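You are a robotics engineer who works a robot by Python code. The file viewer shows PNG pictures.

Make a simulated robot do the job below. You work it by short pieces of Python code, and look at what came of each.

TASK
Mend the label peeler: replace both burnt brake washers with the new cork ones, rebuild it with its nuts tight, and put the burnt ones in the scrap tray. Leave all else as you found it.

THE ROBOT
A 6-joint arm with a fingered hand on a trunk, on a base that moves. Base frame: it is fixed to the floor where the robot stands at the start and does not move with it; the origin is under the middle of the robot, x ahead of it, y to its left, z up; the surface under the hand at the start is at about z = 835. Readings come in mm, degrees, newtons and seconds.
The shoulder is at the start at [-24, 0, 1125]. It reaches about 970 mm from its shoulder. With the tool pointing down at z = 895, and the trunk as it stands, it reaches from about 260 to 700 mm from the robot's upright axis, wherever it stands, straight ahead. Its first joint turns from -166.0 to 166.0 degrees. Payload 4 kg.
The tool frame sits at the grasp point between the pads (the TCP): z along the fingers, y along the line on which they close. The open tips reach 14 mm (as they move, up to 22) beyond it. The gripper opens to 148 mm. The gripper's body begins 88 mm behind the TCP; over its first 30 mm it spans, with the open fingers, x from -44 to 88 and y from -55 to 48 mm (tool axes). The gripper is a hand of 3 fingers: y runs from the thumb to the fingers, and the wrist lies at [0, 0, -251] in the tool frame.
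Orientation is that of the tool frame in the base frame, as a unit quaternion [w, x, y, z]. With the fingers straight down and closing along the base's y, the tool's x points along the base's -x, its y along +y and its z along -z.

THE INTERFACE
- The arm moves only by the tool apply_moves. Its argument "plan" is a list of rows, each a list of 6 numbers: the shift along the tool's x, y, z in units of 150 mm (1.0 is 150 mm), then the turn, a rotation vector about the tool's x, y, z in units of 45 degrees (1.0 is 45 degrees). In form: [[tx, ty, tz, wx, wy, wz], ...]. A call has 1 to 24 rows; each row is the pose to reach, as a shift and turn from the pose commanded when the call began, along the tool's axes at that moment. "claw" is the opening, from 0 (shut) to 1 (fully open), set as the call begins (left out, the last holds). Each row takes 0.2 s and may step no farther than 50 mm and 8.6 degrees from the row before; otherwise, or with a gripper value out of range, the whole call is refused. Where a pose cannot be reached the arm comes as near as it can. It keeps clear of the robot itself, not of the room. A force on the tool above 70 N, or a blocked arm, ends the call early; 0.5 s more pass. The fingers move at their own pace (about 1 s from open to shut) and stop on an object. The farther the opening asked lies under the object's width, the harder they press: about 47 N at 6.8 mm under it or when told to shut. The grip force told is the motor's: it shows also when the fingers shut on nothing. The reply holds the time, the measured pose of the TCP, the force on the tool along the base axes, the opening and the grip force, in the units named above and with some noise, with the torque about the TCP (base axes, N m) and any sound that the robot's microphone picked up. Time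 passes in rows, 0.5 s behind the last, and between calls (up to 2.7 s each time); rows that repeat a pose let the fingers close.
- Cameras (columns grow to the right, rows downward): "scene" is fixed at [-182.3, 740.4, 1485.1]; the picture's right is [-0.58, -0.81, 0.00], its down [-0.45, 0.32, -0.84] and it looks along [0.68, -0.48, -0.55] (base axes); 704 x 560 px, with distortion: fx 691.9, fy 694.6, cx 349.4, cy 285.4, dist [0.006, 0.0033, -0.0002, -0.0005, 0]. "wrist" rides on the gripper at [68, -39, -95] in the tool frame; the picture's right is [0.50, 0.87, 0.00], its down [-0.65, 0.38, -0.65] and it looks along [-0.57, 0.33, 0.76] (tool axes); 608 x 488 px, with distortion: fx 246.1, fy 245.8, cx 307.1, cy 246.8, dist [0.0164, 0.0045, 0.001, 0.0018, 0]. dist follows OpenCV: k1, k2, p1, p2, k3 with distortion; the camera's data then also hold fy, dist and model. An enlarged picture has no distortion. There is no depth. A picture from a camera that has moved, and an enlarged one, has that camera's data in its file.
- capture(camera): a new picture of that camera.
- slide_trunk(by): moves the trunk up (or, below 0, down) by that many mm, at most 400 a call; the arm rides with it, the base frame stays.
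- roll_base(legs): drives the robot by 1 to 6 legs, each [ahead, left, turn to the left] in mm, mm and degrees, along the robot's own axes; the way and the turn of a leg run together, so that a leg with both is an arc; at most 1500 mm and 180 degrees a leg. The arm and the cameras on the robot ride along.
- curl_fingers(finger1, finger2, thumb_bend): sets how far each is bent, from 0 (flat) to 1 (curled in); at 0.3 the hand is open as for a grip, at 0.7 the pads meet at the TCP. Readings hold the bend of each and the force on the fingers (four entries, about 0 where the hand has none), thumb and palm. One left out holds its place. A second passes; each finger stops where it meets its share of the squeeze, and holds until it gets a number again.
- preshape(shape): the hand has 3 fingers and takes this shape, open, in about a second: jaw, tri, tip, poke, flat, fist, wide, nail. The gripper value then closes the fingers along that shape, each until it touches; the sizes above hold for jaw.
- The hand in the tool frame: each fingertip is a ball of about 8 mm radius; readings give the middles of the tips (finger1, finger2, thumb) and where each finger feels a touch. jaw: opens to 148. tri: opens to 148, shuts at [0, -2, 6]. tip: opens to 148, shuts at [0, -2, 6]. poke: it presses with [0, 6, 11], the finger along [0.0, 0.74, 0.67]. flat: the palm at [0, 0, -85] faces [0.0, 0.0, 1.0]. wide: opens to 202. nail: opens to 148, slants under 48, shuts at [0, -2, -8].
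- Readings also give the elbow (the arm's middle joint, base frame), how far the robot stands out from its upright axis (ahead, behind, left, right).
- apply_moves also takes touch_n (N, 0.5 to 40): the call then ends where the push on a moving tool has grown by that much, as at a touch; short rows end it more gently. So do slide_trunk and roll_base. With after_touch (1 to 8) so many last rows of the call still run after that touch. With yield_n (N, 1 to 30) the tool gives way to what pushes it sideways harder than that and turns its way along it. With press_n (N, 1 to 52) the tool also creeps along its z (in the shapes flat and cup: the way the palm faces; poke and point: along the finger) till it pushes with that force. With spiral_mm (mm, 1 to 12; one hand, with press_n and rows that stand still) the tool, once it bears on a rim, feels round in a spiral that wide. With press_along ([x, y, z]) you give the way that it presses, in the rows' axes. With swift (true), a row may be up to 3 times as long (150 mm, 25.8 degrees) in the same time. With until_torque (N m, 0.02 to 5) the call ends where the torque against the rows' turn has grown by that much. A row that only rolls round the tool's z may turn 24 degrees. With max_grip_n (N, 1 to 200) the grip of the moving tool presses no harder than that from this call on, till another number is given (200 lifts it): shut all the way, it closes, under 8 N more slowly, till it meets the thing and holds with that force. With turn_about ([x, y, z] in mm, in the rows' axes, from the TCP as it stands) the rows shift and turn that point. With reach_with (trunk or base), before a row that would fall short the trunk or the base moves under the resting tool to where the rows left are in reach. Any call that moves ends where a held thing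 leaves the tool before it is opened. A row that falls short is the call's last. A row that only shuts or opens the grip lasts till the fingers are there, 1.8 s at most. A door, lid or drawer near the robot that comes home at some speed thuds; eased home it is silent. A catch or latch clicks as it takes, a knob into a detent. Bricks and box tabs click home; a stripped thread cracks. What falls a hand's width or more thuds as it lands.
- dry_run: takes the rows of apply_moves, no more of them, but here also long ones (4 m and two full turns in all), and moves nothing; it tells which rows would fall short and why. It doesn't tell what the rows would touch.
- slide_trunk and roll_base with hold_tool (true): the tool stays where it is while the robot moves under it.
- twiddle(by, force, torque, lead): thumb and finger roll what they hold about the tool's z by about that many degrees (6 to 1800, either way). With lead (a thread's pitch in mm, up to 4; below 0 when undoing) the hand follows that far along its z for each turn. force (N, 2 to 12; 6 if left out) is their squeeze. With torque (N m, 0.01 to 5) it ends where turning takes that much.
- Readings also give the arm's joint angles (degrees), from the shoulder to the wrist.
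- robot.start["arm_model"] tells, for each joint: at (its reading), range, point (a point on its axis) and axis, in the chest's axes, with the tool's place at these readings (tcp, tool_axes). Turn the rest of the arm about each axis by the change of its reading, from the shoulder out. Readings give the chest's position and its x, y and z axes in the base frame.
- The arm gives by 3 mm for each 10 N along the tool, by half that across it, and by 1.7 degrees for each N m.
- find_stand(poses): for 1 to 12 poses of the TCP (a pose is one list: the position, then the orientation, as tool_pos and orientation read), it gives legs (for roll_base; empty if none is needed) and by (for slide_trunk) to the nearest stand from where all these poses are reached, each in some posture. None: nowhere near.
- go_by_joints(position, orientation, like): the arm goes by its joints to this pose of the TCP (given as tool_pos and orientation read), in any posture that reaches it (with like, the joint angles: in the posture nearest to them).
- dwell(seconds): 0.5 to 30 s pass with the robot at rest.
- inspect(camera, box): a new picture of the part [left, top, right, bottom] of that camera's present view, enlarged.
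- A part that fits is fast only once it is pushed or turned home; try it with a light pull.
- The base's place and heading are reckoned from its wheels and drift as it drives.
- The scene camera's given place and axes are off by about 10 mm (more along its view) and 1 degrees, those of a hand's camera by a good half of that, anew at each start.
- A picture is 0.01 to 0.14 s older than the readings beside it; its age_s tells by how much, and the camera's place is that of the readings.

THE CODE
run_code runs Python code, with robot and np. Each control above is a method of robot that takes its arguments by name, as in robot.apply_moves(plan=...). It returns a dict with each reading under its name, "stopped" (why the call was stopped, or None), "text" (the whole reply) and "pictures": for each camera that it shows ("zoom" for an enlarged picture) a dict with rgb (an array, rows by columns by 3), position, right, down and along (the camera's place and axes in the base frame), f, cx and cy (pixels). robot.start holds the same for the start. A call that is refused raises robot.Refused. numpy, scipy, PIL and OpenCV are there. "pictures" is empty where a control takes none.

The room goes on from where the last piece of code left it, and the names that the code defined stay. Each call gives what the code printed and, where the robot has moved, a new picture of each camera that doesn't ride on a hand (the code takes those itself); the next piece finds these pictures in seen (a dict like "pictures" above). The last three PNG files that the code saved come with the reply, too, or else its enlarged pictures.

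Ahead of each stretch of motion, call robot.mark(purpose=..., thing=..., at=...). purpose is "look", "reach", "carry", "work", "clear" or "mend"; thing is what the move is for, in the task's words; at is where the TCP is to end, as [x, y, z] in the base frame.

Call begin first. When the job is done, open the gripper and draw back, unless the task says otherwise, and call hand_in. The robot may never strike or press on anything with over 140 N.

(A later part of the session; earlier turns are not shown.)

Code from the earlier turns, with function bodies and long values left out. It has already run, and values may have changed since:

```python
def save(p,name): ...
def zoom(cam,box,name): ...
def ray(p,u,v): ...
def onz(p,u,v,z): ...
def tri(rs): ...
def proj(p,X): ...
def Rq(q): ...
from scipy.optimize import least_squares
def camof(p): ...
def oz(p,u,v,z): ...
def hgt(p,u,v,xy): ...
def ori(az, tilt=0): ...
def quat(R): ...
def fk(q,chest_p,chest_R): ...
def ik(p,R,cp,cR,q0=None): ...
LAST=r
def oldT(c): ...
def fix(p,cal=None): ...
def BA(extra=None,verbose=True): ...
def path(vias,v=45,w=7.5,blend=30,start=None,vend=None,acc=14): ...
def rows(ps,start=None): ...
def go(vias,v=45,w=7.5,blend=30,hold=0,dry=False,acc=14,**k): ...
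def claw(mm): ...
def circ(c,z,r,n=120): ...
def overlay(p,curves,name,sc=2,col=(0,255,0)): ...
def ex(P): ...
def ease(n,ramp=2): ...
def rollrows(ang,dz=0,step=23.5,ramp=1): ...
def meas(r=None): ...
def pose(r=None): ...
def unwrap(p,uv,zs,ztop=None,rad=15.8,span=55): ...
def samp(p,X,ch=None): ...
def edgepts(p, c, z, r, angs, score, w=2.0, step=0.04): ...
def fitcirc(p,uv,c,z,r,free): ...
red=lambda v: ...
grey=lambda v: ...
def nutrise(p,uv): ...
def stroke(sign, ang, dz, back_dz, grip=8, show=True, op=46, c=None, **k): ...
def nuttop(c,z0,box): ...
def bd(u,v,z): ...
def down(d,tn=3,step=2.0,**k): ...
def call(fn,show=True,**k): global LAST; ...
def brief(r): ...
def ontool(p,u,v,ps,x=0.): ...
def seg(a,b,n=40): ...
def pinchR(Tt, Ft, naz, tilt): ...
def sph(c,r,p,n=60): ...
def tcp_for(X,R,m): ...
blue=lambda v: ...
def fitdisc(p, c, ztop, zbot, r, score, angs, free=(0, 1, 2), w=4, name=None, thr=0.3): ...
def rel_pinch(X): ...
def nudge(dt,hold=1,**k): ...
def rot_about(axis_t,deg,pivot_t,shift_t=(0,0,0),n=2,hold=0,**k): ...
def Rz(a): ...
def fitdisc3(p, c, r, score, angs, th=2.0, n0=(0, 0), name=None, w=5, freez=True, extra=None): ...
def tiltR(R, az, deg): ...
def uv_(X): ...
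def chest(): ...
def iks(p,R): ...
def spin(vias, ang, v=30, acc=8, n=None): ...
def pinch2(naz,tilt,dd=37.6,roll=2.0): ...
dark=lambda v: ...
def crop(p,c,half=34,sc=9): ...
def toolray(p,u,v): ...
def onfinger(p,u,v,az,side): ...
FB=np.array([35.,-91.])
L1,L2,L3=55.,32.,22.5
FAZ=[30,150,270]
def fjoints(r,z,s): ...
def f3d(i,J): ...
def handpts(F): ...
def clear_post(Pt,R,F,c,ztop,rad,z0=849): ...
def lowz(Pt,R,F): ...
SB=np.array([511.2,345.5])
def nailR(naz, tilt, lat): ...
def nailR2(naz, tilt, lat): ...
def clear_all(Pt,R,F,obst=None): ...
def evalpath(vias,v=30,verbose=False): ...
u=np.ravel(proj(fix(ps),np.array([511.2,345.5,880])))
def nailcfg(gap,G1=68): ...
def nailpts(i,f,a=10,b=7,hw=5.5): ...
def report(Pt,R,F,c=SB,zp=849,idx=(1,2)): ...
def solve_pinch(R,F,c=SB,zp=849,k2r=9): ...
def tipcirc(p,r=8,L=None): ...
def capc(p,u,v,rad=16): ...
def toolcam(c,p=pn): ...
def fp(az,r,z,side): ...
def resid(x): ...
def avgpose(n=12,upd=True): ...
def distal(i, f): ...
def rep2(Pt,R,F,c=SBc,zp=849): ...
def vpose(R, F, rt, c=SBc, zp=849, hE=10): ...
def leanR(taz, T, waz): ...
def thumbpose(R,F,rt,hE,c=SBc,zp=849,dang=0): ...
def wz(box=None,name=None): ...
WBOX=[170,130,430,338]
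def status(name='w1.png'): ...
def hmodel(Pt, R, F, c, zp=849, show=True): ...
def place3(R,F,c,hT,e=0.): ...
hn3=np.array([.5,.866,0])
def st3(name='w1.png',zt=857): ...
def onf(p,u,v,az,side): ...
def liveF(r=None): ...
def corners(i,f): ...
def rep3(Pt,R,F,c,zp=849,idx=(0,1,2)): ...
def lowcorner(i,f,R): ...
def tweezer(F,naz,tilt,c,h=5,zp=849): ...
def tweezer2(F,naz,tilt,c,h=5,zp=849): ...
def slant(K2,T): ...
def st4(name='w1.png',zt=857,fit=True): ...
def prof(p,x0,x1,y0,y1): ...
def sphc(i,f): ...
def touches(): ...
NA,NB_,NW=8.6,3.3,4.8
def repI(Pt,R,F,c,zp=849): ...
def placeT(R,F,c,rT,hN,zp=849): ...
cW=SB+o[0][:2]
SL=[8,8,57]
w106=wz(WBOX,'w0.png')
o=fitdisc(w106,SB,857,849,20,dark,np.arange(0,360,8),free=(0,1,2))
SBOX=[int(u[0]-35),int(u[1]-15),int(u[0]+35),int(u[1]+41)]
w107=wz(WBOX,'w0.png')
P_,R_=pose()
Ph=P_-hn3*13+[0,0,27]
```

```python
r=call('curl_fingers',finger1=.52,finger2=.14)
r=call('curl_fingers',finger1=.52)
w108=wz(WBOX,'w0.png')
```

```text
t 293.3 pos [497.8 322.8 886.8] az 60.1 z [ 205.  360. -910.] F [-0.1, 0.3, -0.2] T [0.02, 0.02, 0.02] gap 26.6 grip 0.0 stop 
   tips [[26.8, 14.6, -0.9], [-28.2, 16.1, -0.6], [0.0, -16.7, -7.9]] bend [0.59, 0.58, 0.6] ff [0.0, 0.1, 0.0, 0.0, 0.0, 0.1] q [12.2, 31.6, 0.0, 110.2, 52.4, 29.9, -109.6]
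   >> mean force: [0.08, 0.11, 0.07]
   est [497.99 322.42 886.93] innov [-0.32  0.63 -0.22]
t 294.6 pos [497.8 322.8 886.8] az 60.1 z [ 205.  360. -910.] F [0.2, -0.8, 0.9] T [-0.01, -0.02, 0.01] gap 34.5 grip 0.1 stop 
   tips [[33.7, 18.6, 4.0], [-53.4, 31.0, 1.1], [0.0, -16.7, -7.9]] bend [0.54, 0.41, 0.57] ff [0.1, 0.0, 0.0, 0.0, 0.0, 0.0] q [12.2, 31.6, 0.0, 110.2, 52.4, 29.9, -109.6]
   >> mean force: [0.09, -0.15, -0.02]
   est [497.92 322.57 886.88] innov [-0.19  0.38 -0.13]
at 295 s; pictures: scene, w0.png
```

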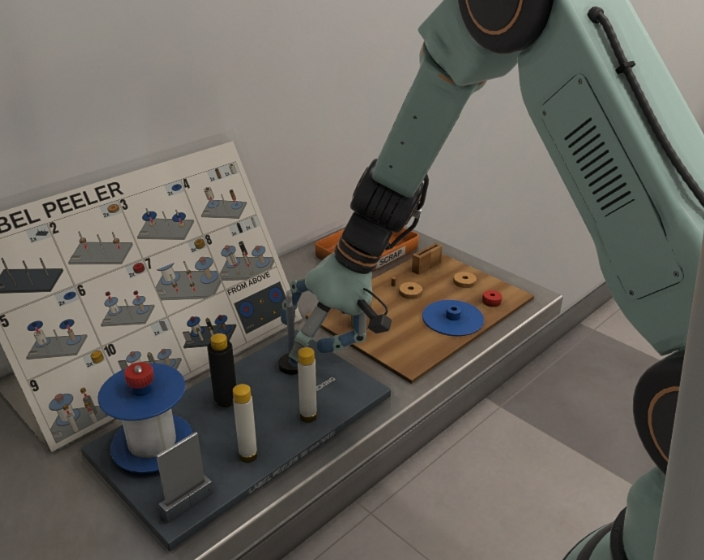

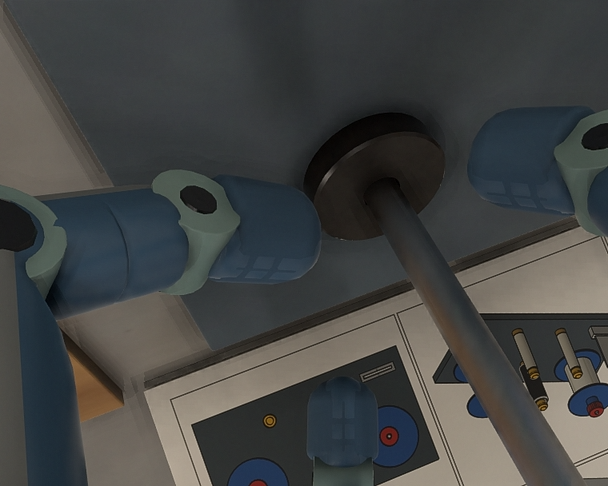

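```python
kt=onf(w108,198,198,270,10.8);print(kt,slant(kt,(16.7,-7.9)))
def links(Pt,R,F,i,zp):
    J=f3d(i,fjoints(*F[i]));return [(Pt+R@j)[2]-zp for j in J[1:3]]
def pressR(F,naz,tilt,dh):
    # finger 2's ball and the thumb's low corner on a diameter; the thumb's corner dh above finger 2's corner
    R=pinchR(corners(1,F[1])[0],corners(2,F[2])[0],naz,tilt)[0]
    for it in range(4):
        a=corners(1,F[1])[0];b=lowcorner(2,F[2],R);up=R.T@[0,0,1.];a2=a+up*((lowcorner(1,F[1],R)-a)@up+dh)
        R=pinchR(a2,b,naz,tilt)[0]
    return R,a2,b
cW=np.array([511.4,346.0])
for tilt in (30,35,40):
    F=[(42,6,33),(41,6,35),(16.7,-7.9,47)]
    R,a2,b=pressR(F,85,tilt,3.5);d=R@(a2-b);S=np.linalg.norm(d);d/=S
    Pt=np.r_[cW-d[:2]*20,852.5]-R@b;print(tilt,'span %.1f'%S,Pt,links(Pt,R,F,2,849),clear_all(Pt,R,F),ik(Pt,R,*chest(),np.array(LAST['joint angles']))[0][4:]);rep3(Pt,R,F,cW)
```

```text
[ 35.45 -18.77] (np.float64(59.90195458187928), np.float64(21.66904843848048))
30 span 46.1 [498.4  357.65 861.36] [np.float64(17.773650995930325), np.float64(15.347484682913887)] [4.4, 95.1, 31.4, 77.1] [  78.55   30.46 -111.73]
  f1 T h 25.2 r 55.1 ball gap 31.1 | low corner h 15.7 r 59.3 az 111 | upper h 18.9 r 57.1 | knuckle h 34.4
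  f2 T h 10.3 r 26.1 ball gap -1.5 | low corner h 0.0 r 26.5 az -3 | upper h 5.1 r 30.0 | knuckle h 15.0
  f3 T h 10.7 r 27.2 ball gap -0.3 | low corner h 3.5 r 20.0 az 175 | upper h 5.4 r 27.5 | knuckle h 3.5
   {'f1': 29.5, 'f2': 13.4, 'f3': 14.5, 'palm': 2.8, 'cam': 87.7}
35 span 46.1 [498.23 356.94 862.21] [np.float64(14.250460581176867), np.float64(13.753844617417144)] [12.8, 99.3, 35.3, 68.8] [  80.88   36.14 -115.37]
  f1 T h 29.3 r 53.5 ball gap 31.7 | low corner h 20.2 r 58.4 az 112 | upper h 23.5 r 55.9 | knuckle h 38.6
  f2 T h 10.2 r 26.1 ball gap -1.5 | low corner h 0.0 r 26.5 az -1 | upper h 5.8 r 30.0 | knuckle h 13.7
  f3 T h 10.4 r 27.3 ball gap -0.3 | low corner h 3.5 r 20.0 az 175 | upper h 6.0 r 27.5 | knuckle h 1.9
   {'f1': 28.7, 'f2': 13.4, 'f3': 14.6, 'palm': 9.5, 'cam': 88.6}
40 span 46.1 [498.08 356.16 862.98] [np.float64(10.649008014802916), np.float64(12.08650936940785)] [21.2, 103.4, 37.7, 60.5] [  82.06   41.87 -117.76]
  f1 T h 33.3 r 51.5 ball gap 32.4 | low corner h 24.6 r 57.2 az 113 | upper h 27.9 r 54.3 | knuckle h 42.5
  f2 T h 10.1 r 26.1 ball gap -1.5 | low corner h 0.0 r 26.5 az 0 | upper h 6.4 r 30.1 | knuckle h 12.2
  f3 T h 10.2 r 27.3 ball gap -0.4 | low corner h 3.5 r 20.0 az 175 | upper h 6.6 r 27.5 | knuckle h 0.2
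   {'f1': 28.0, 'f2': 13.4, 'f3': 14.6, 'palm': 16.6, 'cam': 89.8}
at 295 s; pictures: none, as the robot has not moved
```

```python
import inspect as _I
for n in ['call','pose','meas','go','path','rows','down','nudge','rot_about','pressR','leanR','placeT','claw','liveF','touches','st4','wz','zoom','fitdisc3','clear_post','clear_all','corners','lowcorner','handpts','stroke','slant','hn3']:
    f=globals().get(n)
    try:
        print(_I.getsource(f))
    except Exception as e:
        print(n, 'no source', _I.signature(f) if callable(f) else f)
print(WBOX,SBOX,SB,cW,SL)
r=robot.capture(camera='wrist'); print(r['text'][:1500])
from PIL import Image
Image.fromarray(r['pictures']['wrist']['rgb']).save('w.png')
r=robot.capture(camera='scene'); Image.fromarray(r['pictures']['scene']['rgb']).save('s.png')
```

```text
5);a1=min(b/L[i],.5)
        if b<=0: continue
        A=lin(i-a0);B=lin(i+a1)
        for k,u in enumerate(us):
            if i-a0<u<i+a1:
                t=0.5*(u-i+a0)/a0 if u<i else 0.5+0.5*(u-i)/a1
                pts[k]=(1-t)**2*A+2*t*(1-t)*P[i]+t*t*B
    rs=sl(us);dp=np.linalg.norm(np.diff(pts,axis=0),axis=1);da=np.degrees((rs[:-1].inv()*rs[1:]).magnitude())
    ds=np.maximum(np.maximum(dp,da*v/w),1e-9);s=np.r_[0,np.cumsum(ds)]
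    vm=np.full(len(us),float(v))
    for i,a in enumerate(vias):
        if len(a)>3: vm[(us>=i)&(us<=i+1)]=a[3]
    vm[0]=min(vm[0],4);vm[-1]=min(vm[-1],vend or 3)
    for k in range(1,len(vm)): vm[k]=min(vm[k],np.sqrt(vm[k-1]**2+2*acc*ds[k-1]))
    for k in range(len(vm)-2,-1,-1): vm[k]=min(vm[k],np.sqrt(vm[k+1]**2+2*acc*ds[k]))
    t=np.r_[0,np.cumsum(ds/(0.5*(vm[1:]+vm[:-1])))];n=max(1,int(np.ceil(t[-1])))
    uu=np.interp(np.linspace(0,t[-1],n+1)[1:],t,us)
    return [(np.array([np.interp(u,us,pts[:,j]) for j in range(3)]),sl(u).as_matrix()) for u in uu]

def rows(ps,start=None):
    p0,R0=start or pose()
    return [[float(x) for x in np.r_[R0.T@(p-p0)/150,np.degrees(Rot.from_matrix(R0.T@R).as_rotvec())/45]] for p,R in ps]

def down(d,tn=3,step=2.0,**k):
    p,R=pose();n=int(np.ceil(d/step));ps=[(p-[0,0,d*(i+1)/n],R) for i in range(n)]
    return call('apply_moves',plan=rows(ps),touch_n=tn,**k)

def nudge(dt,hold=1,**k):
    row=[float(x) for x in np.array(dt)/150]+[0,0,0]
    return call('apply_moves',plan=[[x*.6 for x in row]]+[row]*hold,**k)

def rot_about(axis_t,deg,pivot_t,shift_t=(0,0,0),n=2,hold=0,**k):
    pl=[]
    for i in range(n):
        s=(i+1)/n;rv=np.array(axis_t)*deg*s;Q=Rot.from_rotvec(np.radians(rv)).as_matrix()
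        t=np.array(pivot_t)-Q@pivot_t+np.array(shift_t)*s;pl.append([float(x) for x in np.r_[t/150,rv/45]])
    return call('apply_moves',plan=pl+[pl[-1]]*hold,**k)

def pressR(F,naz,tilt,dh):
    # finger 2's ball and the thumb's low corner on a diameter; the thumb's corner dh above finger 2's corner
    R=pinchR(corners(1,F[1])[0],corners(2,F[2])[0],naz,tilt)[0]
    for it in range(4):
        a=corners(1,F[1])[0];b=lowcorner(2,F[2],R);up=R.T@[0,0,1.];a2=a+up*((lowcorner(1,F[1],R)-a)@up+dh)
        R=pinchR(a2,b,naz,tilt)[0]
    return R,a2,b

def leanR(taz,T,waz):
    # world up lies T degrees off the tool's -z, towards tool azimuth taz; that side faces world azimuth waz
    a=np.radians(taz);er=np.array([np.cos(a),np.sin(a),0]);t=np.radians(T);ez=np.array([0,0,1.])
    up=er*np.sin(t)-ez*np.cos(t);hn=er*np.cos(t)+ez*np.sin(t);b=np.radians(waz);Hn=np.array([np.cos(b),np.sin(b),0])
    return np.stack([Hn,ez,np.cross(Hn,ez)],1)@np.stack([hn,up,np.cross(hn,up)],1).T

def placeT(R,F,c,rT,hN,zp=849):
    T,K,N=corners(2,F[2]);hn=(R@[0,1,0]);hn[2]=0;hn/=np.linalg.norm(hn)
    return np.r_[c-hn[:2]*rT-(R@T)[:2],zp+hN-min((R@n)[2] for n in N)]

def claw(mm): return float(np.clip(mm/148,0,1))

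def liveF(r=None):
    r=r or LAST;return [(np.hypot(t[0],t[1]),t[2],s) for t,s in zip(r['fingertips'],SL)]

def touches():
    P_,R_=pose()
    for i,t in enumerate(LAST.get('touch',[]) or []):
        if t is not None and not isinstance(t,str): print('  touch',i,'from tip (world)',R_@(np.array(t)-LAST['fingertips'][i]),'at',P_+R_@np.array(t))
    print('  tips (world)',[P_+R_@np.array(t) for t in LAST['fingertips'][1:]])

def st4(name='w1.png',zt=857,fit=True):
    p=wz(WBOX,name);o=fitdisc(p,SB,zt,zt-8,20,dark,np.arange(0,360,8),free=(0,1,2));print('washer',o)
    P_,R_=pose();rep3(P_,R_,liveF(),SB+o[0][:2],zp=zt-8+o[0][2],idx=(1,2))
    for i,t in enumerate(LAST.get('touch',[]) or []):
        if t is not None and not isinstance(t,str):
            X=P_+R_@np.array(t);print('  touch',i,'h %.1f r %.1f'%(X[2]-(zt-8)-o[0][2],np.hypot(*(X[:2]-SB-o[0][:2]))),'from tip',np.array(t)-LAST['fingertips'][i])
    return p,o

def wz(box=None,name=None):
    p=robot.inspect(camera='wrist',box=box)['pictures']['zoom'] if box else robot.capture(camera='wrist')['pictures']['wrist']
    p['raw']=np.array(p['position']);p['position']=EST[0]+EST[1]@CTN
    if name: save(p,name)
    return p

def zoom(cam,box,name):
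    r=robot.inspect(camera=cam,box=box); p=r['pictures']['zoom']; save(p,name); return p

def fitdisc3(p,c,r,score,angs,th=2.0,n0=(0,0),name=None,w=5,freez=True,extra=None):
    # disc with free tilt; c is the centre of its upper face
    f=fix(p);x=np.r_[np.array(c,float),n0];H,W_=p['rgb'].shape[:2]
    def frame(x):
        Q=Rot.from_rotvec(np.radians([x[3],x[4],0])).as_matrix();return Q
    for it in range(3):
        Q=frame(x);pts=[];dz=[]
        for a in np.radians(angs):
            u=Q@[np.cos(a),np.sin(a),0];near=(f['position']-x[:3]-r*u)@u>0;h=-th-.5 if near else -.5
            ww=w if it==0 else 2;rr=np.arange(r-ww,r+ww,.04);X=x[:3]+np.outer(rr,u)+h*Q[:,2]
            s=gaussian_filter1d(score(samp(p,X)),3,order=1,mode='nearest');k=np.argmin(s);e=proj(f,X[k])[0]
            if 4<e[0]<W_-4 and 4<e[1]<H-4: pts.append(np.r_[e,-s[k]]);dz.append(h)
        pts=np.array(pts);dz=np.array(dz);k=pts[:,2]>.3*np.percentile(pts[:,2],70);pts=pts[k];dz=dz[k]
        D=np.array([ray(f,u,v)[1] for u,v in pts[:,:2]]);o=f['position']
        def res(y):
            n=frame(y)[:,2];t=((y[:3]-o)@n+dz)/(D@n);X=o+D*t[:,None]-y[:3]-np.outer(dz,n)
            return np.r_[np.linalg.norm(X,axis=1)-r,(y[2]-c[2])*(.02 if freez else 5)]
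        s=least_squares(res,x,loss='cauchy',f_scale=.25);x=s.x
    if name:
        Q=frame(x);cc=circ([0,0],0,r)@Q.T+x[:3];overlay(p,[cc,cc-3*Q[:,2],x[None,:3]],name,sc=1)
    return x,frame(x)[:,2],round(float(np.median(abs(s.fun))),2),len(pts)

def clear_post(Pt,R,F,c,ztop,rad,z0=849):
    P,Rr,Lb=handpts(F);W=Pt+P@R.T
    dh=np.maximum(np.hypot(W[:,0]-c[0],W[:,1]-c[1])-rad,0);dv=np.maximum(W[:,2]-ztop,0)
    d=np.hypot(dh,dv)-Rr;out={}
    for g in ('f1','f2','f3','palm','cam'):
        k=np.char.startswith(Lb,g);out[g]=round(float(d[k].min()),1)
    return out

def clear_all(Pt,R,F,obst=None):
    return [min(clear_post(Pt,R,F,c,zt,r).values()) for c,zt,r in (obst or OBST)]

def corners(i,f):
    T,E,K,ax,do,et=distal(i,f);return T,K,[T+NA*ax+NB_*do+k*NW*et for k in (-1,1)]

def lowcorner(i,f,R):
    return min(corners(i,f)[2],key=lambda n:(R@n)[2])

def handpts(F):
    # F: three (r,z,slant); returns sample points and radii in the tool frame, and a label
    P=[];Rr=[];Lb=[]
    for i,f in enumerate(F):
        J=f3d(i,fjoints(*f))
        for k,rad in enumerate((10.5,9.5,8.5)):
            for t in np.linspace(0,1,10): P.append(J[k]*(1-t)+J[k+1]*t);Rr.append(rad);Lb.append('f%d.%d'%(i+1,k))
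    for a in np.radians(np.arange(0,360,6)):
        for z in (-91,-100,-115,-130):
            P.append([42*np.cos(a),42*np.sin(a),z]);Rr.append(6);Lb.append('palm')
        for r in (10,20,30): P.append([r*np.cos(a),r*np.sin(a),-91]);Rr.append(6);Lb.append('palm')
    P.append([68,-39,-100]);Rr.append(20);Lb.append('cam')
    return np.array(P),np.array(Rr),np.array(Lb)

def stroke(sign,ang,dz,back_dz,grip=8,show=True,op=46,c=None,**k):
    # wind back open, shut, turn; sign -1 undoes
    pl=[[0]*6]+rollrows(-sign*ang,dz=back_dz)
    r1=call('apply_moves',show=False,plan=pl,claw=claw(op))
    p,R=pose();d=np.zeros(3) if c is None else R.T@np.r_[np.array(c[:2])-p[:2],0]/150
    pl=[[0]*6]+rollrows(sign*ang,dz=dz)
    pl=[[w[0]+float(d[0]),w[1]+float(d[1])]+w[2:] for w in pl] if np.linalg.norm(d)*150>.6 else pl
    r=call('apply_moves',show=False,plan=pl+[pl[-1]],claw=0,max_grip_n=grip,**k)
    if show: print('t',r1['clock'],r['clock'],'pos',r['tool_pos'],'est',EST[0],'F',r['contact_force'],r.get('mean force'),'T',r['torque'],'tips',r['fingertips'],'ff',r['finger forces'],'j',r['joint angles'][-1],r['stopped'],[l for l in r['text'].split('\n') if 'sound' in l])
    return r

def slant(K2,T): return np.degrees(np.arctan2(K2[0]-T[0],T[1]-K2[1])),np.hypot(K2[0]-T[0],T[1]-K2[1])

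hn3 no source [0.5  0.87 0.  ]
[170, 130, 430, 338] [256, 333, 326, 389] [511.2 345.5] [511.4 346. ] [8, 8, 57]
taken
at 295 s; pictures: w.png, s.png
```

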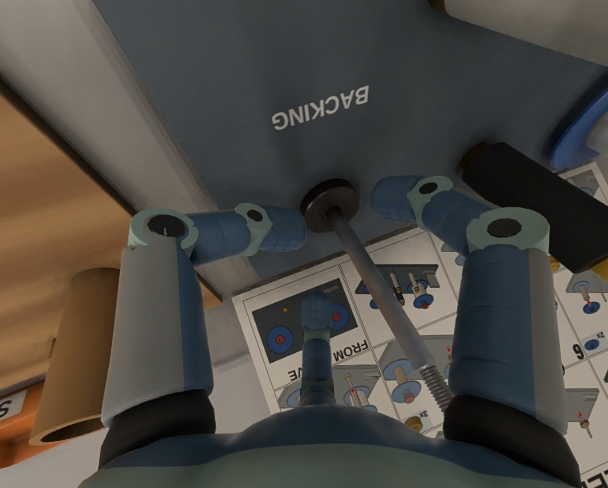

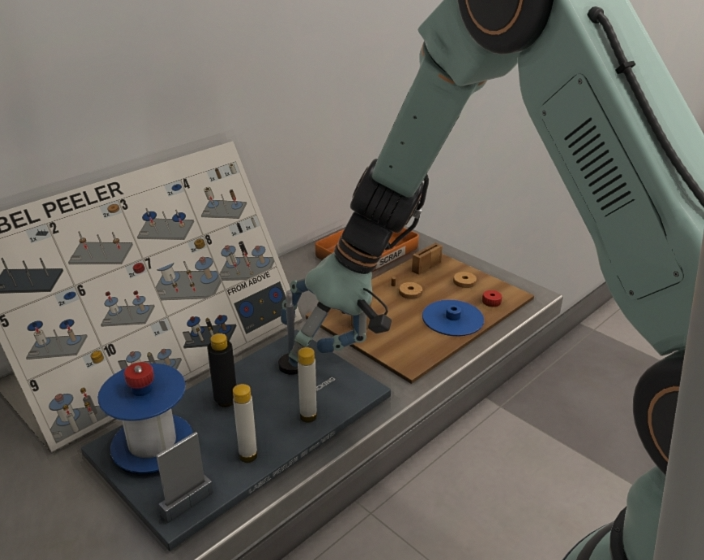

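```python
np.set_printoptions(precision=2,suppress=True)
print(NA,NB_,NW,FAZ,L1,L2,L3,FB)
for thumb_s in (47,57):
  for tilt in (25,30,35,40):
    F=[(42,6,33),(41,6,35),(16.7,-7.9,thumb_s)]
    R,a2,b=pressR(F,85,tilt,3.5)
    mid=(a2+b)/2;u=R@(b-a2);L=np.linalg.norm(u);u/=L
    Pt=np.r_[SB+u[:2]*18.5-(R@b)[:2],849+3.5-(R@b)[2]]
    print('thumb slant',thumb_s,'tilt',tilt,'Pt',Pt,'L',L,'u',u,'lean',np.degrees(np.arccos(-R[2,2])),'up_t',R.T@[0,0,1])
    rep3(Pt,R,F,SB);print('  obst',clear_all(Pt,R,F))
```

```text
8.6 3.3 4.8 [30, 150, 270] 55.0 32.0 22.5 [ 35. -91.]
thumb slant 47 tilt 25 Pt [499.88 357.64 860.45] L 46.06928499259697 u [-1.    0.09 -0.  ] lean 28.402616281045805 up_t [ 0.14  0.45 -0.88]
  f1 T h 20.9 r 55.8 ball gap 30.0 | low corner h 11.2 r 59.2 az 109 | upper h 14.2 r 57.5 | knuckle h 30.0
  f2 T h 10.4 r 27.6 ball gap -0.1 | low corner h -0.0 r 28.0 az -5 | upper h 4.5 r 31.4 | knuckle h 16.1
  f3 T h 10.8 r 25.7 ball gap -1.6 | low corner h 3.5 r 18.5 az 175 | upper h 4.9 r 26.0 | knuckle h 5.0
   {'f1': 28.8, 'f2': 14.9, 'f3': 13.0, 'palm': -4.3, 'cam': 85.8}
  obst [-3.7, 93.0, 28.1, 83.4]
thumb slant 47 tilt 30 Pt [499.69 357.02 861.36] L 46.073584367458764 u [-1.    0.09 -0.  ] lean 32.66478905934633 up_t [ 0.2   0.5  -0.84]
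  f1 T h 25.2 r 54.4 ball gap 30.5 | low corner h 15.7 r 58.7 az 110 | upper h 18.9 r 56.7 | knuckle h 34.4
  f2 T h 10.3 r 27.6 ball gap -0.1 | low corner h 0.0 r 28.0 az -3 | upper h 5.1 r 31.5 | knuckle h 15.0
  f3 T h 10.7 r 25.8 ball gap -1.7 | low corner h 3.5 r 18.5 az 175 | upper h 5.4 r 26.0 | knuckle h 3.5
   {'f1': 28.0, 'f2': 14.9, 'f3': 13.1, 'palm': 1.7, 'cam': 86.2}
  obst [4.8, 96.5, 31.7, 75.8]
thumb slant 47 tilt 35 Pt [499.52 356.31 862.21] L 46.088843586882795 u [-1.    0.09  0.  ] lean 37.06926190059367 up_t [ 0.26  0.54 -0.8 ]
  f1 T h 29.3 r 52.8 ball gap 31.1 | low corner h 20.2 r 57.7 az 111 | upper h 23.5 r 55.4 | knuckle h 38.6
  f2 T h 10.2 r 27.6 ball gap -0.1 | low corner h 0.0 r 28.0 az -2 | upper h 5.8 r 31.5 | knuckle h 13.7
  f3 T h 10.4 r 25.8 ball gap -1.7 | low corner h 3.5 r 18.5 az 175 | upper h 6.0 r 26.0 | knuckle h 1.9
   {'f1': 27.2, 'f2': 14.9, 'f3': 13.1, 'palm': 8.6, 'cam': 87.1}
  obst [13.3, 100.6, 35.7, 67.6]
thumb slant 47 tilt 40 Pt [499.38 355.53 862.98] L 46.11466063470508 u [-1.    0.09  0.  ] lean 41.58502896440895 up_t [ 0.32  0.58 -0.75]
  f1 T h 33.3 r 50.8 ball gap 31.9 | low corner h 24.6 r 56.5 az 112 | upper h 27.9 r 53.8 | knuckle h 42.5
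  f2 T h 10.1 r 27.6 ball gap -0.1 | low corner h 0.0 r 28.0 az 0 | upper h 6.4 r 31.5 | knuckle h 12.2
  f3 T h 10.2 r 25.8 ball gap -1.8 | low corner h 3.5 r 18.5 az 175 | upper h 6.6 r 26.0 | knuckle h 0.2
   {'f1': 26.5, 'f2': 14.9, 'f3': 13.1, 'palm': 15.9, 'cam': 88.4}
  obst [21.6, 104.8, 38.2, 59.3]
thumb slant 57 tilt 25 Pt [498.64 357.23 859.33] L 45.02294647415355 u [-1.    0.09  0.  ] lean 28.89030422631425 up_t [ 0.12  0.47 -0.88]
  f1 T h 19.3 r 56.0 ball gap 29.7 | low corner h 9.5 r 59.3 az 110 | upper h 12.8 r 57.5 | knuckle h 28.1
  f2 T h 10.4 r 26.5 ball gap -1.1 | low corner h -0.0 r 27.2 az -5 | upper h 4.5 r 30.5 | knuckle h 16.3
  f3 T h 9.4 r 26.8 ball gap -1.1 | low corner h 3.5 r 18.5 az 175 | upper h 4.7 r 26.1 | knuckle h -0.5
   {'f1': 32.2, 'f2': 13.8, 'f3': 14.1, 'palm': -2.0, 'cam': 88.9}
  obst [-1.9, 90.8, 29.1, 84.5]
thumb slant 57 tilt 30 Pt [498.46 356.69 860.2 ] L 45.02662043887052 u [-1.    0.09 -0.  ] lean 33.06571237745535 up_t [ 0.18  0.52 -0.84]
  f1 T h 23.5 r 54.9 ball gap 30.2 | low corner h 14.0 r 58.9 az 111 | upper h 17.4 r 56.8 | knuckle h 32.6
  f2 T h 10.3 r 26.5 ball gap -1.1 | low corner h 0.0 r 27.2 az -3 | upper h 5.1 r 30.5 | knuckle h 15.2
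  f3 T h 9.2 r 26.8 ball gap -1.1 | low corner h 3.5 r 18.5 az 175 | upper h 5.2 r 26.1 | knuckle h -2.1
   {'f1': 31.5, 'f2': 13.8, 'f3': 14.1, 'palm': 3.9, 'cam': 89.4}
  obst [6.2, 94.3, 32.6, 77.3]
thumb slant 57 tilt 35 Pt [498.3  356.08 861.02] L 45.04140297160139 u [-1.    0.09  0.  ] lean 37.39630389219926 up_t [ 0.24  0.56 -0.79]
  f1 T h 27.6 r 53.4 ball gap 30.7 | low corner h 18.4 r 58.2 az 112 | upper h 21.9 r 55.7 | knuckle h 36.7
  f2 T h 10.2 r 26.5 ball gap -1.1 | low corner h 0.0 r 27.2 az -2 | upper h 5.8 r 30.5 | knuckle h 14.0
  f3 T h 9.0 r 26.8 ball gap -1.1 | low corner h 3.5 r 18.5 az 175 | upper h 5.8 r 26.2 | knuckle h -3.7
   {'f1': 30.7, 'f2': 13.8, 'f3': 14.1, 'palm': 10.5, 'cam': 90.2}
  obst [14.3, 98.3, 36.2, 69.2]
thumb slant 57 tilt 40 Pt [498.16 355.39 861.77] L 45.06693431615315 u [-1.    0.09 -0.  ] lean 41.849032037616645 up_t [ 0.3   0.6  -0.74]
  f1 T h 31.6 r 51.6 ball gap 31.4 | low corner h 22.8 r 57.0 az 114 | upper h 26.4 r 54.2 | knuckle h 40.6
  f2 T h 10.1 r 26.6 ball gap -1.1 | low corner h 0.0 r 27.3 az 0 | upper h 6.4 r 30.5 | knuckle h 12.5
  f3 T h 8.7 r 26.8 ball gap -1.1 | low corner h 3.5 r 18.5 az 175 | upper h 6.3 r 26.1 | knuckle h -5.4
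   {'f1': 29.9, 'f2': 13.9, 'f3': 14.1, 'palm': 17.5, 'cam': 91.4}
  obst [22.3, 102.8, 38.5, 61.3]
at 295 s; pictures: none, as the robot has not moved
```

```python
def pressP(R,F,rT=18.5,zp=849,c=None):
    c=SB if c is None else c
    b=R@lowcorner(2,F[2],R);a=R@corners(1,F[1])[0];u=(b-a)[:2];u/=np.linalg.norm(u)
    return np.r_[c+u*rT-b[:2],zp-(R@lowcorner(1,F[1],R))[2]],u
F=[(45,6,32),(40,6,35),(16.7,-7.9,47)]
q0=LAST['joint angles']
for tilt in (30,32,34):
  for naz in (60,70,85,95,105,115):
    R,a2,b=pressR(F,naz,tilt,3.0);Pt,u=pressP(R,F)
    q,e=ik(Pt,R,*chest(),q0);q2,e2=ik(Pt+[0,0,140],R,*chest(),q)
    print(tilt,naz,Pt,'obst',clear_all(Pt,R,F),'sp',clear_post(Pt,R,F,SB,976.3,4.2)['palm'],'q',q.round(0),round(e,1),q2.round(0),round(e2,1))
```

```text
30 60 [505.58 360.78 860.93] obst [-19.9, 55.9, 24.1, 81.7] sp 2.8 q [   5.   33.    0.  121.  123.   19. -128.] 0.0 [  5.  14.   0. 120.  62.  18. -66.] 0.0
30 70 [503.01 359.57 860.93] obst [-20.0, 73.1, 23.3, 83.8] sp 2.8 q [   8.   34.    0.  119.  103.   23. -120.] 0.0 [  8.  16.   0. 118.  61.  26. -74.] 0.0
30 85 [499.65 356.98 860.93] obst [4.2, 95.2, 29.6, 76.8] sp 2.8 q [  11.   36.    0.  114.   81.   30. -114.] 0.0 [ 12.  19.   0. 113.  55.  37. -84.] 0.0
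30 95 [497.83 354.8  860.93] obst [23.1, 95.1, 36.5, 66.8] sp 2.8 q [  13.   37.    0.  109.   69.   35. -112.] 0.0 [ 13.  21.   0. 109.  51.  44. -89.] 0.0
30 105 [496.42 352.33 860.93] obst [31.2, 94.4, 44.2, 57.7] sp 2.8 q [  13.   39.    0.  105.   59.   41. -112.] 0.0 [ 14.  24.   0. 104.  46.  51. -94.] 0.0
30 115 [495.46 349.66 860.93] obst [27.3, 96.6, 53.2, 49.0] sp 2.8 q [  14.   41.    0.  100.   51.   47. -113.] 0.0 [ 14.  26.   0.  99.  42.  58. -99.] 0.0
32 60 [505.4  360.57 861.28] obst [-20.0, 58.6, 25.1, 80.5] sp 5.2 q [   6.   33.    0.  121.  123.   22. -130.] 0.0 [  6.  14.   0. 121.  70.  20. -74.] 0.0
32 70 [502.87 359.33 861.28] obst [-20.0, 76.3, 24.7, 82.5] sp 5.2 q [   9.   34.    0.  119.  105.   26. -122.] 0.0 [  9.  16.   0. 118.  65.  28. -79.] 0.0
32 85 [499.58 356.71 861.28] obst [7.6, 96.8, 31.2, 73.4] sp 5.2 q [  12.   36.    0.  113.   82.   32. -115.] 0.0 [ 13.  19.   0. 113.  58.  39. -87.] 0.0
32 95 [497.81 354.52 861.28] obst [26.4, 96.1, 37.4, 63.3] sp 5.2 q [  13.   38.    0.  109.   70.   38. -113.] 0.0 [ 14.  22.   0. 108.  53.  46. -91.] 0.0
32 105 [496.45 352.05 861.28] obst [31.8, 95.7, 45.0, 53.3] sp 5.2 q [  14.   40.    0.  104.   60.   43. -113.] 0.0 [ 15.  24.   0. 103.  48.  53. -96.] 0.0
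32 115 [495.53 349.39 861.28] obst [28.8, 98.1, 53.9, 44.5] sp 5.2 q [  15.   42.    0.   98.   52.   49. -114.] 0.0 [  15.   27.    0.   98.   43.   60. -100.] 0.0
34 60 [505.22 360.34 861.61] obst [-20.0, 61.3, 26.1, 79.4] sp 8.0 q [   7.   34.    0.  122.  124.   25. -131.] 0.0 [  7.  15.   0. 121.  77.  21. -80.] 0.0
34 70 [502.73 359.08 861.61] obst [-17.6, 79.4, 26.1, 81.1] sp 8.0 q [  10.   35.    0.  119.  105.   28. -124.] 0.0 [ 10.  16.   0. 119.  70.  29. -84.] 0.0
34 85 [499.51 356.42 861.61] obst [11.0, 98.5, 32.8, 70.2] sp 8.0 q [  13.   37.    0.  113.   82.   35. -117.] 0.0 [ 14.  20.   0. 113.  60.  41. -89.] 0.0
34 95 [497.79 354.23 861.61] obst [29.7, 97.2, 38.3, 59.6] sp 8.0 q [  14.   39.    0.  108.   70.   40. -114.] 0.0 [ 15.  22.   0. 108.  54.  48. -93.] 0.0
34 105 [496.48 351.77 861.61] obst [32.6, 97.1, 45.9, 48.9] sp 8.0 q [  15.   41.    0.  103.   60.   46. -113.] 0.0 [ 16.  25.   0. 103.  49.  55. -97.] 0.0
34 115 [495.61 349.11 861.61] obst [30.4, 99.7, 54.7, 40.1] sp 8.0 q [  15.   43.    0.   97.   52.   52. -114.] 0.0 [  16.   28.    0.   97.   44.   62. -101.] 0.0
at 295 s; pictures: none, as the robot has not moved
```

```python
robot.mark(purpose='reach',thing='burnt brake washer on the backing spindle',at=[498,354,863])
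r=call('curl_fingers',finger1=0.5,finger2=0.47)
print(r['fingertips'],r['bend'])
F=[(45,6,32),(40,6,35),(16.7,-7.9,47)]
RP,a2,b=pressR(F,95,32,3.0);PP,uP=pressP(RP,F)
Fh=[(47,6,31),(53,6,28),(16.7,-7.9,50)]
ps=path([(PP+[0,0,18],RP)],25,6)
for p_,R_ in ps: print(p_,clear_post(p_,R_,Fh,SB,976.3,4.2),clear_all(p_,R_,Fh),lowz(p_,R_,Fh)['f3'])
p=wz(None,'w.png')
```

```text
t 295.8 pos [497.8 322.8 886.8] az 60.1 z [ 205.  360. -910.] F [-0.3, 0.1, -0.3] T [0.0, 0.01, 0.0] gap 41.2 grip 0.0 stop 
   tips [[39.4, 22.1, 5.6], [-44.5, 26.0, 6.0], [0.0, -16.7, -7.9]] bend [0.5, 0.46, 0.56] ff [0.0, 0.0, 0.0, 0.0, 0.0, 0.0] q [12.2, 31.6, 0.0, 110.2, 52.4, 29.9, -109.6]
   >> mean force: [-0.09, -0.19, -0.23]
   est [497.87 322.66 886.85] innov [-0.12  0.23 -0.08]
[[39.4, 22.1, 5.6], [-44.5, 26.0, 6.0], [0.0, -16.7, -7.9]] [0.5, 0.46, 0.56]
[497.86 326.36 885.97] {'f1': 29.4, 'f2': 31.9, 'f3': 29.1, 'palm': 16.7, 'cam': 97.8} [29.2, 108.3, 65.6, 65.3] 877.4
[497.85 334.34 884.07] {'f1': 32.9, 'f2': 29.7, 'f3': 22.8, 'palm': 13.3, 'cam': 94.4} [30.6, 103.7, 57.0, 65.8] 874.8
[497.83 343.49 881.9 ] {'f1': 31.8, 'f2': 27.8, 'f3': 16.9, 'palm': 9.5, 'cam': 90.9} [33.3, 99.2, 47.3, 67.3] 871.9
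[497.81 351.19 880.07] {'f1': 29.7, 'f2': 26.6, 'f3': 13.8, 'palm': 6.4, 'cam': 88.5} [29.6, 96.0, 39.3, 69.0] 869.5
[497.81 354.52 879.28] {'f1': 29.0, 'f2': 26.3, 'f3': 13.2, 'palm': 5.2, 'cam': 87.6} [26.4, 94.8, 36.0, 69.7] 868.5
at 296 s; pictures: scene, w.png
```

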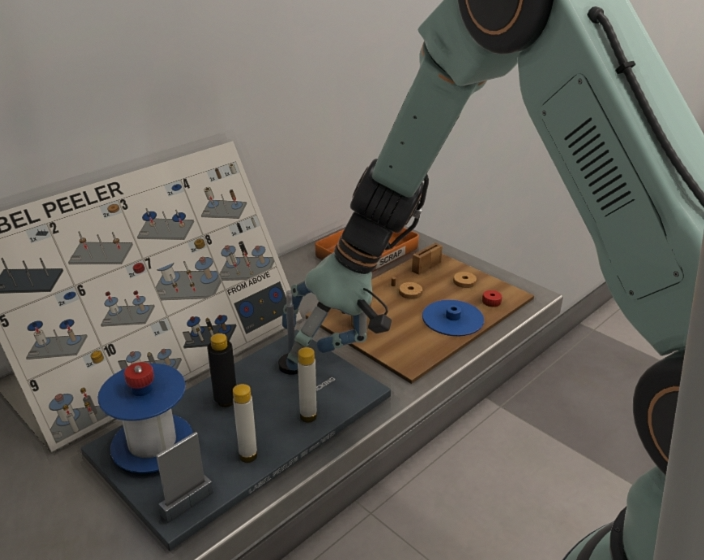

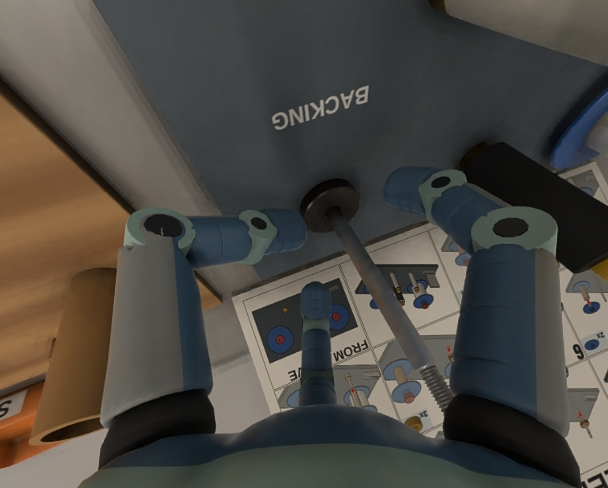

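```python
r=go([(PP+[0,0,14],RP)],v=25,w=6,hold=1)
SL=[31,29,47]
p,o=st4('w1.png')
p2=wz(None,'w.png')
```

```text
t 297.3 pos [497.7 355.3 875. ] az 42.3 z [ 203.  528. -825.] F [0.7, 0.5, 0.5] T [0.01, -0.01, 0.03] gap 41.3 grip 0.0 stop 
   tips [[39.4, 22.1, 5.6], [-43.8, 24.6, 5.7], [0.0, -16.7, -7.9]] bend [0.5, 0.47, 0.56] ff [0.0, 0.0, 0.0, 0.0, 0.0, 0.0] q [13.3, 36.0, 0.0, 109.3, 67.7, 37.8, -110.3]
   est [497.76 354.83 875.17] innov [-0.11  0.78 -0.28]
washer (array([ 1.32,  1.03, -0.46]), 0.14, 26)
  f2 T h 25.6 r 34.9 ball gap 15.1 | low corner h 15.4 r 36.2 az -1 | upper h 20.8 r 38.6 | knuckle h 30.8
  f3 T h 24.4 r 27.4 ball gap 10.0 | low corner h 17.4 r 20.0 az -173 | upper h 19.5 r 27.3 | knuckle h 16.5
   {'f1': 30.3, 'f2': 22.2, 'f3': 14.7, 'palm': 6.5, 'cam': 89.1}
at 297 s; pictures: scene, w1.png, w.png
```

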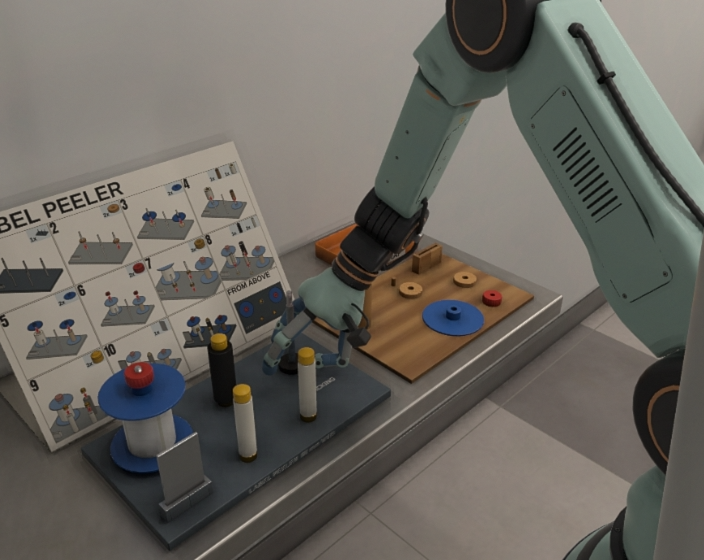

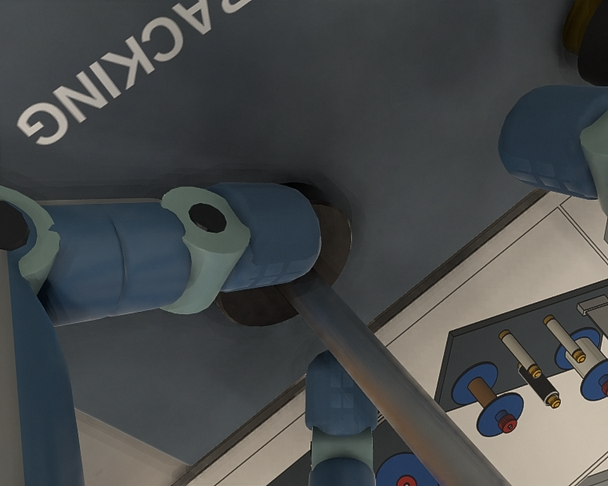

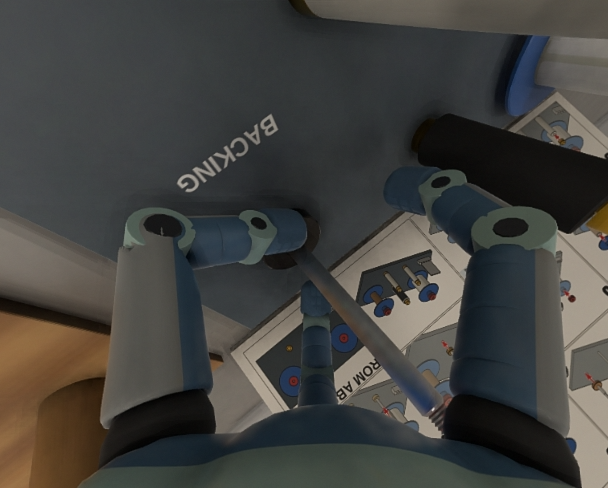

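```python
for side in (-9,-10,-11,9,10,11):
    K2=onf(p,207,217,270,side);print(side,K2,slant(K2,(16.7,-7.9)))
pz=wz([250,195,345,281],'w1.png')
P_,R_=pose()
angs=np.r_[np.arange(-90,-20,4),np.arange(30,115,4)]
o=fitdisc(pz,SB,857,849,20,dark,angs,free=(0,1,2),name='w2.png');print(o)
o=fitdisc(pz,SB,857,849,20,dark,angs,free=(0,1));print(o)
f=fix(pz)
for a in range(-180,180,30): print(a,proj(f,np.r_[SB+20*np.array([np.cos(np.radians(a)),np.sin(np.radians(a))]),857])[0])
```

```text
-9 [29.73  4.12] (np.float64(132.68426248983505), np.float64(17.72935931170533))
-10 [29.56  5.47] (np.float64(136.1121095698989), np.float64(18.550253184645552))
-11 [29.39  6.82] (np.float64(139.23932581084281), np.float64(19.43180339746499))
9 [ 32.85 -20.17] (np.float64(52.76872476967812), np.float64(20.277945851696497))
10 [ 33.02 -21.52] (np.float64(50.15362666246378), np.float64(21.254165872803743))
11 [ 33.19 -22.87] (np.float64(47.77266889157804), np.float64(22.270730216707204))
(array([ 5.18,  1.79, -2.78]), 0.02, 34)
(array([0.91, 0.94, 0.  ]), 0.17, 35)
-180 [221.54 147.17]
-150 [139.56 220.48]
-120 [ 97.89 308.12]
-90 [107.05 380.22]
-60 [157.76 417.93]
-30 [231.33 416.81]
0 [308.97 381.9 ]
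30 [375.01 322.55]
60 [416.59 250.42]
90 [423.11 179.84]
120 [388.17 128.3 ]
150 [314.85 113.94]
at 297 s; pictures: w1.png, w2.png
```

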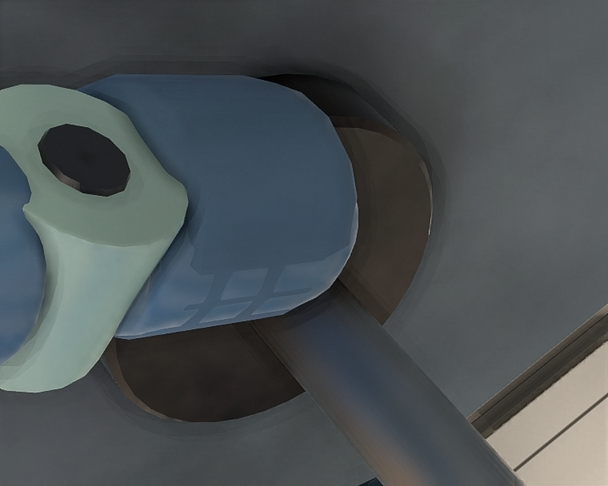

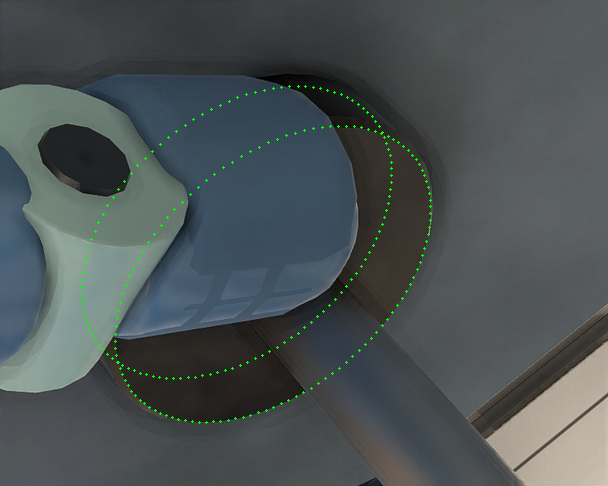

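```python
from PIL import Image
im=pz['rgb'].astype(float);im2=np.clip((im/110)**0.8*255,0,255).astype(np.uint8)
Image.fromarray(im2).resize((1216,976),Image.BICUBIC).save('w2.png')
def wfit(p,top_angs,bot_angs,near_angs=(),x0=(0.9,.9,0),th=8,name=None,free=(0,1,2)):
    f=fix(p);x=np.r_[x0,th,20.].astype(float);fr=list(free)
    for it in range(3):
        pts=[];kind=[]
        for angs,k in ((top_angs,0),(bot_angs,1),(near_angs,2)):
            for a in angs:
                z=857+x[2]-(x[3] if k==1 else 0)
                e=edgepts(p,SB+x[:2],z,x[4],[a],dark if k<2 else (lambda c:c[...,0].astype(float)),w=2.5 if it==0 else 1.2)[0]
                pts.append(e);kind.append(k)
        pts=np.array(pts);kind=np.array(kind);D=np.array([ray(f,u,v)[1] for u,v in pts[:,:2]]);o=f['position']
        def res(y):
            w=x.copy();w[fr]=y;zs=857+w[2]-w[3]*(kind==1);X=o+D*((zs-o[2])/D[:,2])[:,None];return np.hypot(X[:,0]-SB[0]-w[0],X[:,1]-SB[1]-w[1])-w[4]
        s=least_squares(res,x[fr],loss='cauchy',f_scale=.2);x[fr]=s.x
    if name: overlay(p,[circ(SB+x[:2],857+x[2],x[4]),circ(SB+x[:2],857+x[2]-x[3],x[4])],name,sc=1)
    return x,np.median(abs(s.fun)).round(3)
top=np.r_[np.arange(-90,-8,4),np.arange(28,88,4)]
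print(wfit(pz,top,np.arange(116,160,3),np.arange(110,142,3),name='w1.png'))
print(wfit(pz,top,np.arange(116,160,3),np.arange(110,142,3),free=(0,1,2,3)))
```

```text
(array([ 1.  ,  1.03, -0.05,  8.  , 20.  ]), np.float64(0.198))
(array([ 5.3 ,  1.81, -2.87, 10.79, 20.  ]), np.float64(0.043))
at 297 s; pictures: w2.png, w1.png
```

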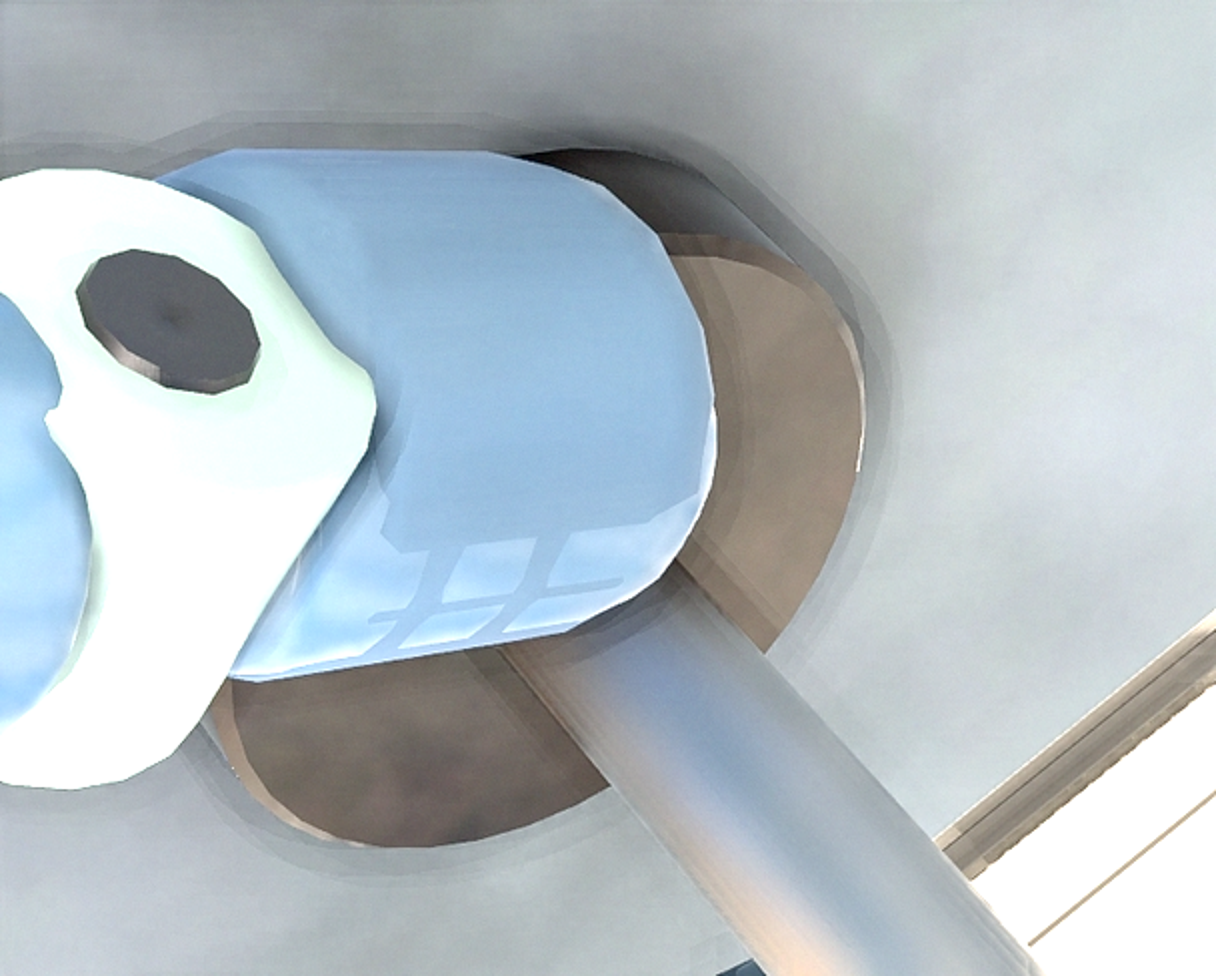

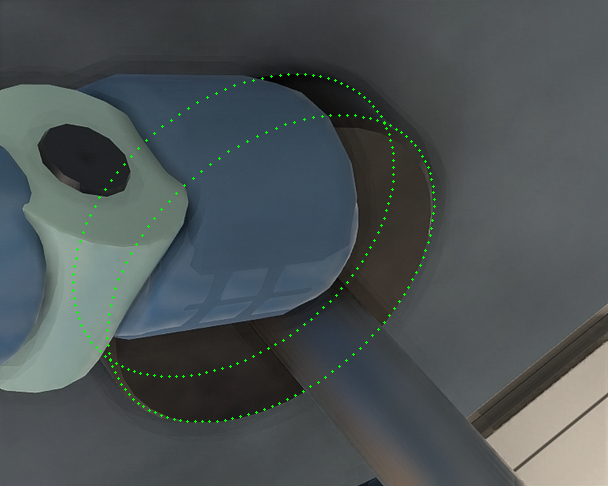

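```python
def wfit2(p,sets,x0=(0.9,.9,0),name=None,free=(0,1,2),c=None,z0=849,w0=2.0):
    # sets: (angles, r, h, score)
    c=SB if c is None else c
    f=fix(p);x=np.r_[x0,0,0,0,0,0][:6].astype(float);fr=list(free)
    for it in range(3):
        pts=[];rr=[];hh=[]
        for angs,r_,h_,sc in sets:
            for a in angs:
                pts.append(edgepts(p,c+x[:2],z0+h_+x[2],r_,[a],sc,w=w0 if it==0 else .7)[0]);rr.append(r_);hh.append(h_)
        pts=np.array(pts);rr=np.array(rr);hh=np.array(hh);D=np.array([ray(f,u,v)[1] for u,v in pts[:,:2]]);o=f['position']
        def res(y):
            w=x.copy();w[fr]=y;zs=z0+w[2]+hh+w[3]*(hh<4);X=o+D*((zs-o[2])/D[:,2])[:,None];return np.hypot(X[:,0]-c[0]-w[0],X[:,1]-c[1]-w[1])-rr-w[4]*(rr<19.5)
        s=least_squares(res,x[fr],loss='cauchy',f_scale=.2);x[fr]=s.x
    if name: overlay(p,[circ(c+x[:2],z0+h_+x[2],r_) for _,r_,h_,_ in sets],name,sc=1)
    return x,np.median(abs(s.fun)).round(3)
redc=lambda c:c[...,0].astype(float)
sets=[(np.r_[np.arange(-64,-8,4),np.arange(28,66,4)],19,8,dark),(np.arange(116,160,3),20,1,dark),(np.arange(110,142,3),19,8,redc)]
print(wfit2(pz,sets,name='w1.png'))
print(wfit2(pz,sets,free=(0,1,2,3)))
print(wfit2(pz,sets,free=(0,1,3,4)))
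```

```text
(array([-2.52,  0.  ,  3.21,  0.  ,  0.  ,  0.  ]), np.float64(0.095))
(array([-0.44,  0.44,  1.83, -0.98,  0.  ,  0.  ]), np.float64(0.055))
(array([1.81, 0.96, 0.  , 0.54, 0.37, 0.  ]), np.float64(0.046))
at 297 s; pictures: w1.png
```

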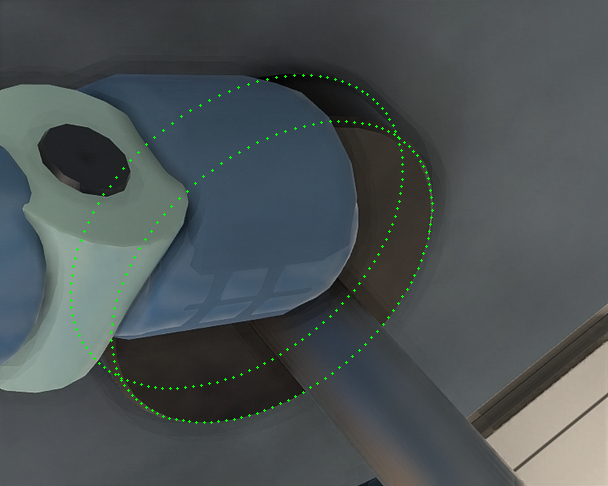

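```python
robot.mark(purpose='reach',thing='burnt brake washer on the backing spindle',at=[498,355,864])
SL=[31,29,49]
P_,R_=pose()
r=go([(P_+[0,0,-9],RP)],v=8,w=6,hold=2)
touches()
pz=wz([250,195,345,281],'w1.png')
```

```text
t 298.2 pos [498.2 355.1 865.3] az 42.9 z [ 199.  533. -822.] F [0.5, -0.4, -0.6] T [-0.03, 0.03, 0.0] gap 41.3 grip 0.1 stop 
   tips [[39.4, 22.1, 5.6], [-43.8, 24.6, 5.7], [0.0, -16.7, -7.9]] bend [0.5, 0.47, 0.56] ff [0.0, 0.0, 0.1, 0.0, 0.0, 0.0] q [13.4, 37.3, 0.0, 109.0, 69.2, 37.7, -112.6]
   >> mean force: [0.08, 0.21, -0.21]
   est [497.94 354.94 865.82] innov [ 0.44  0.27 -0.87]
  tips (world) [array([547.52, 345.11, 864.55]), array([485.94, 341.08, 863.53])]
at 298 s; pictures: scene, w1.png
```

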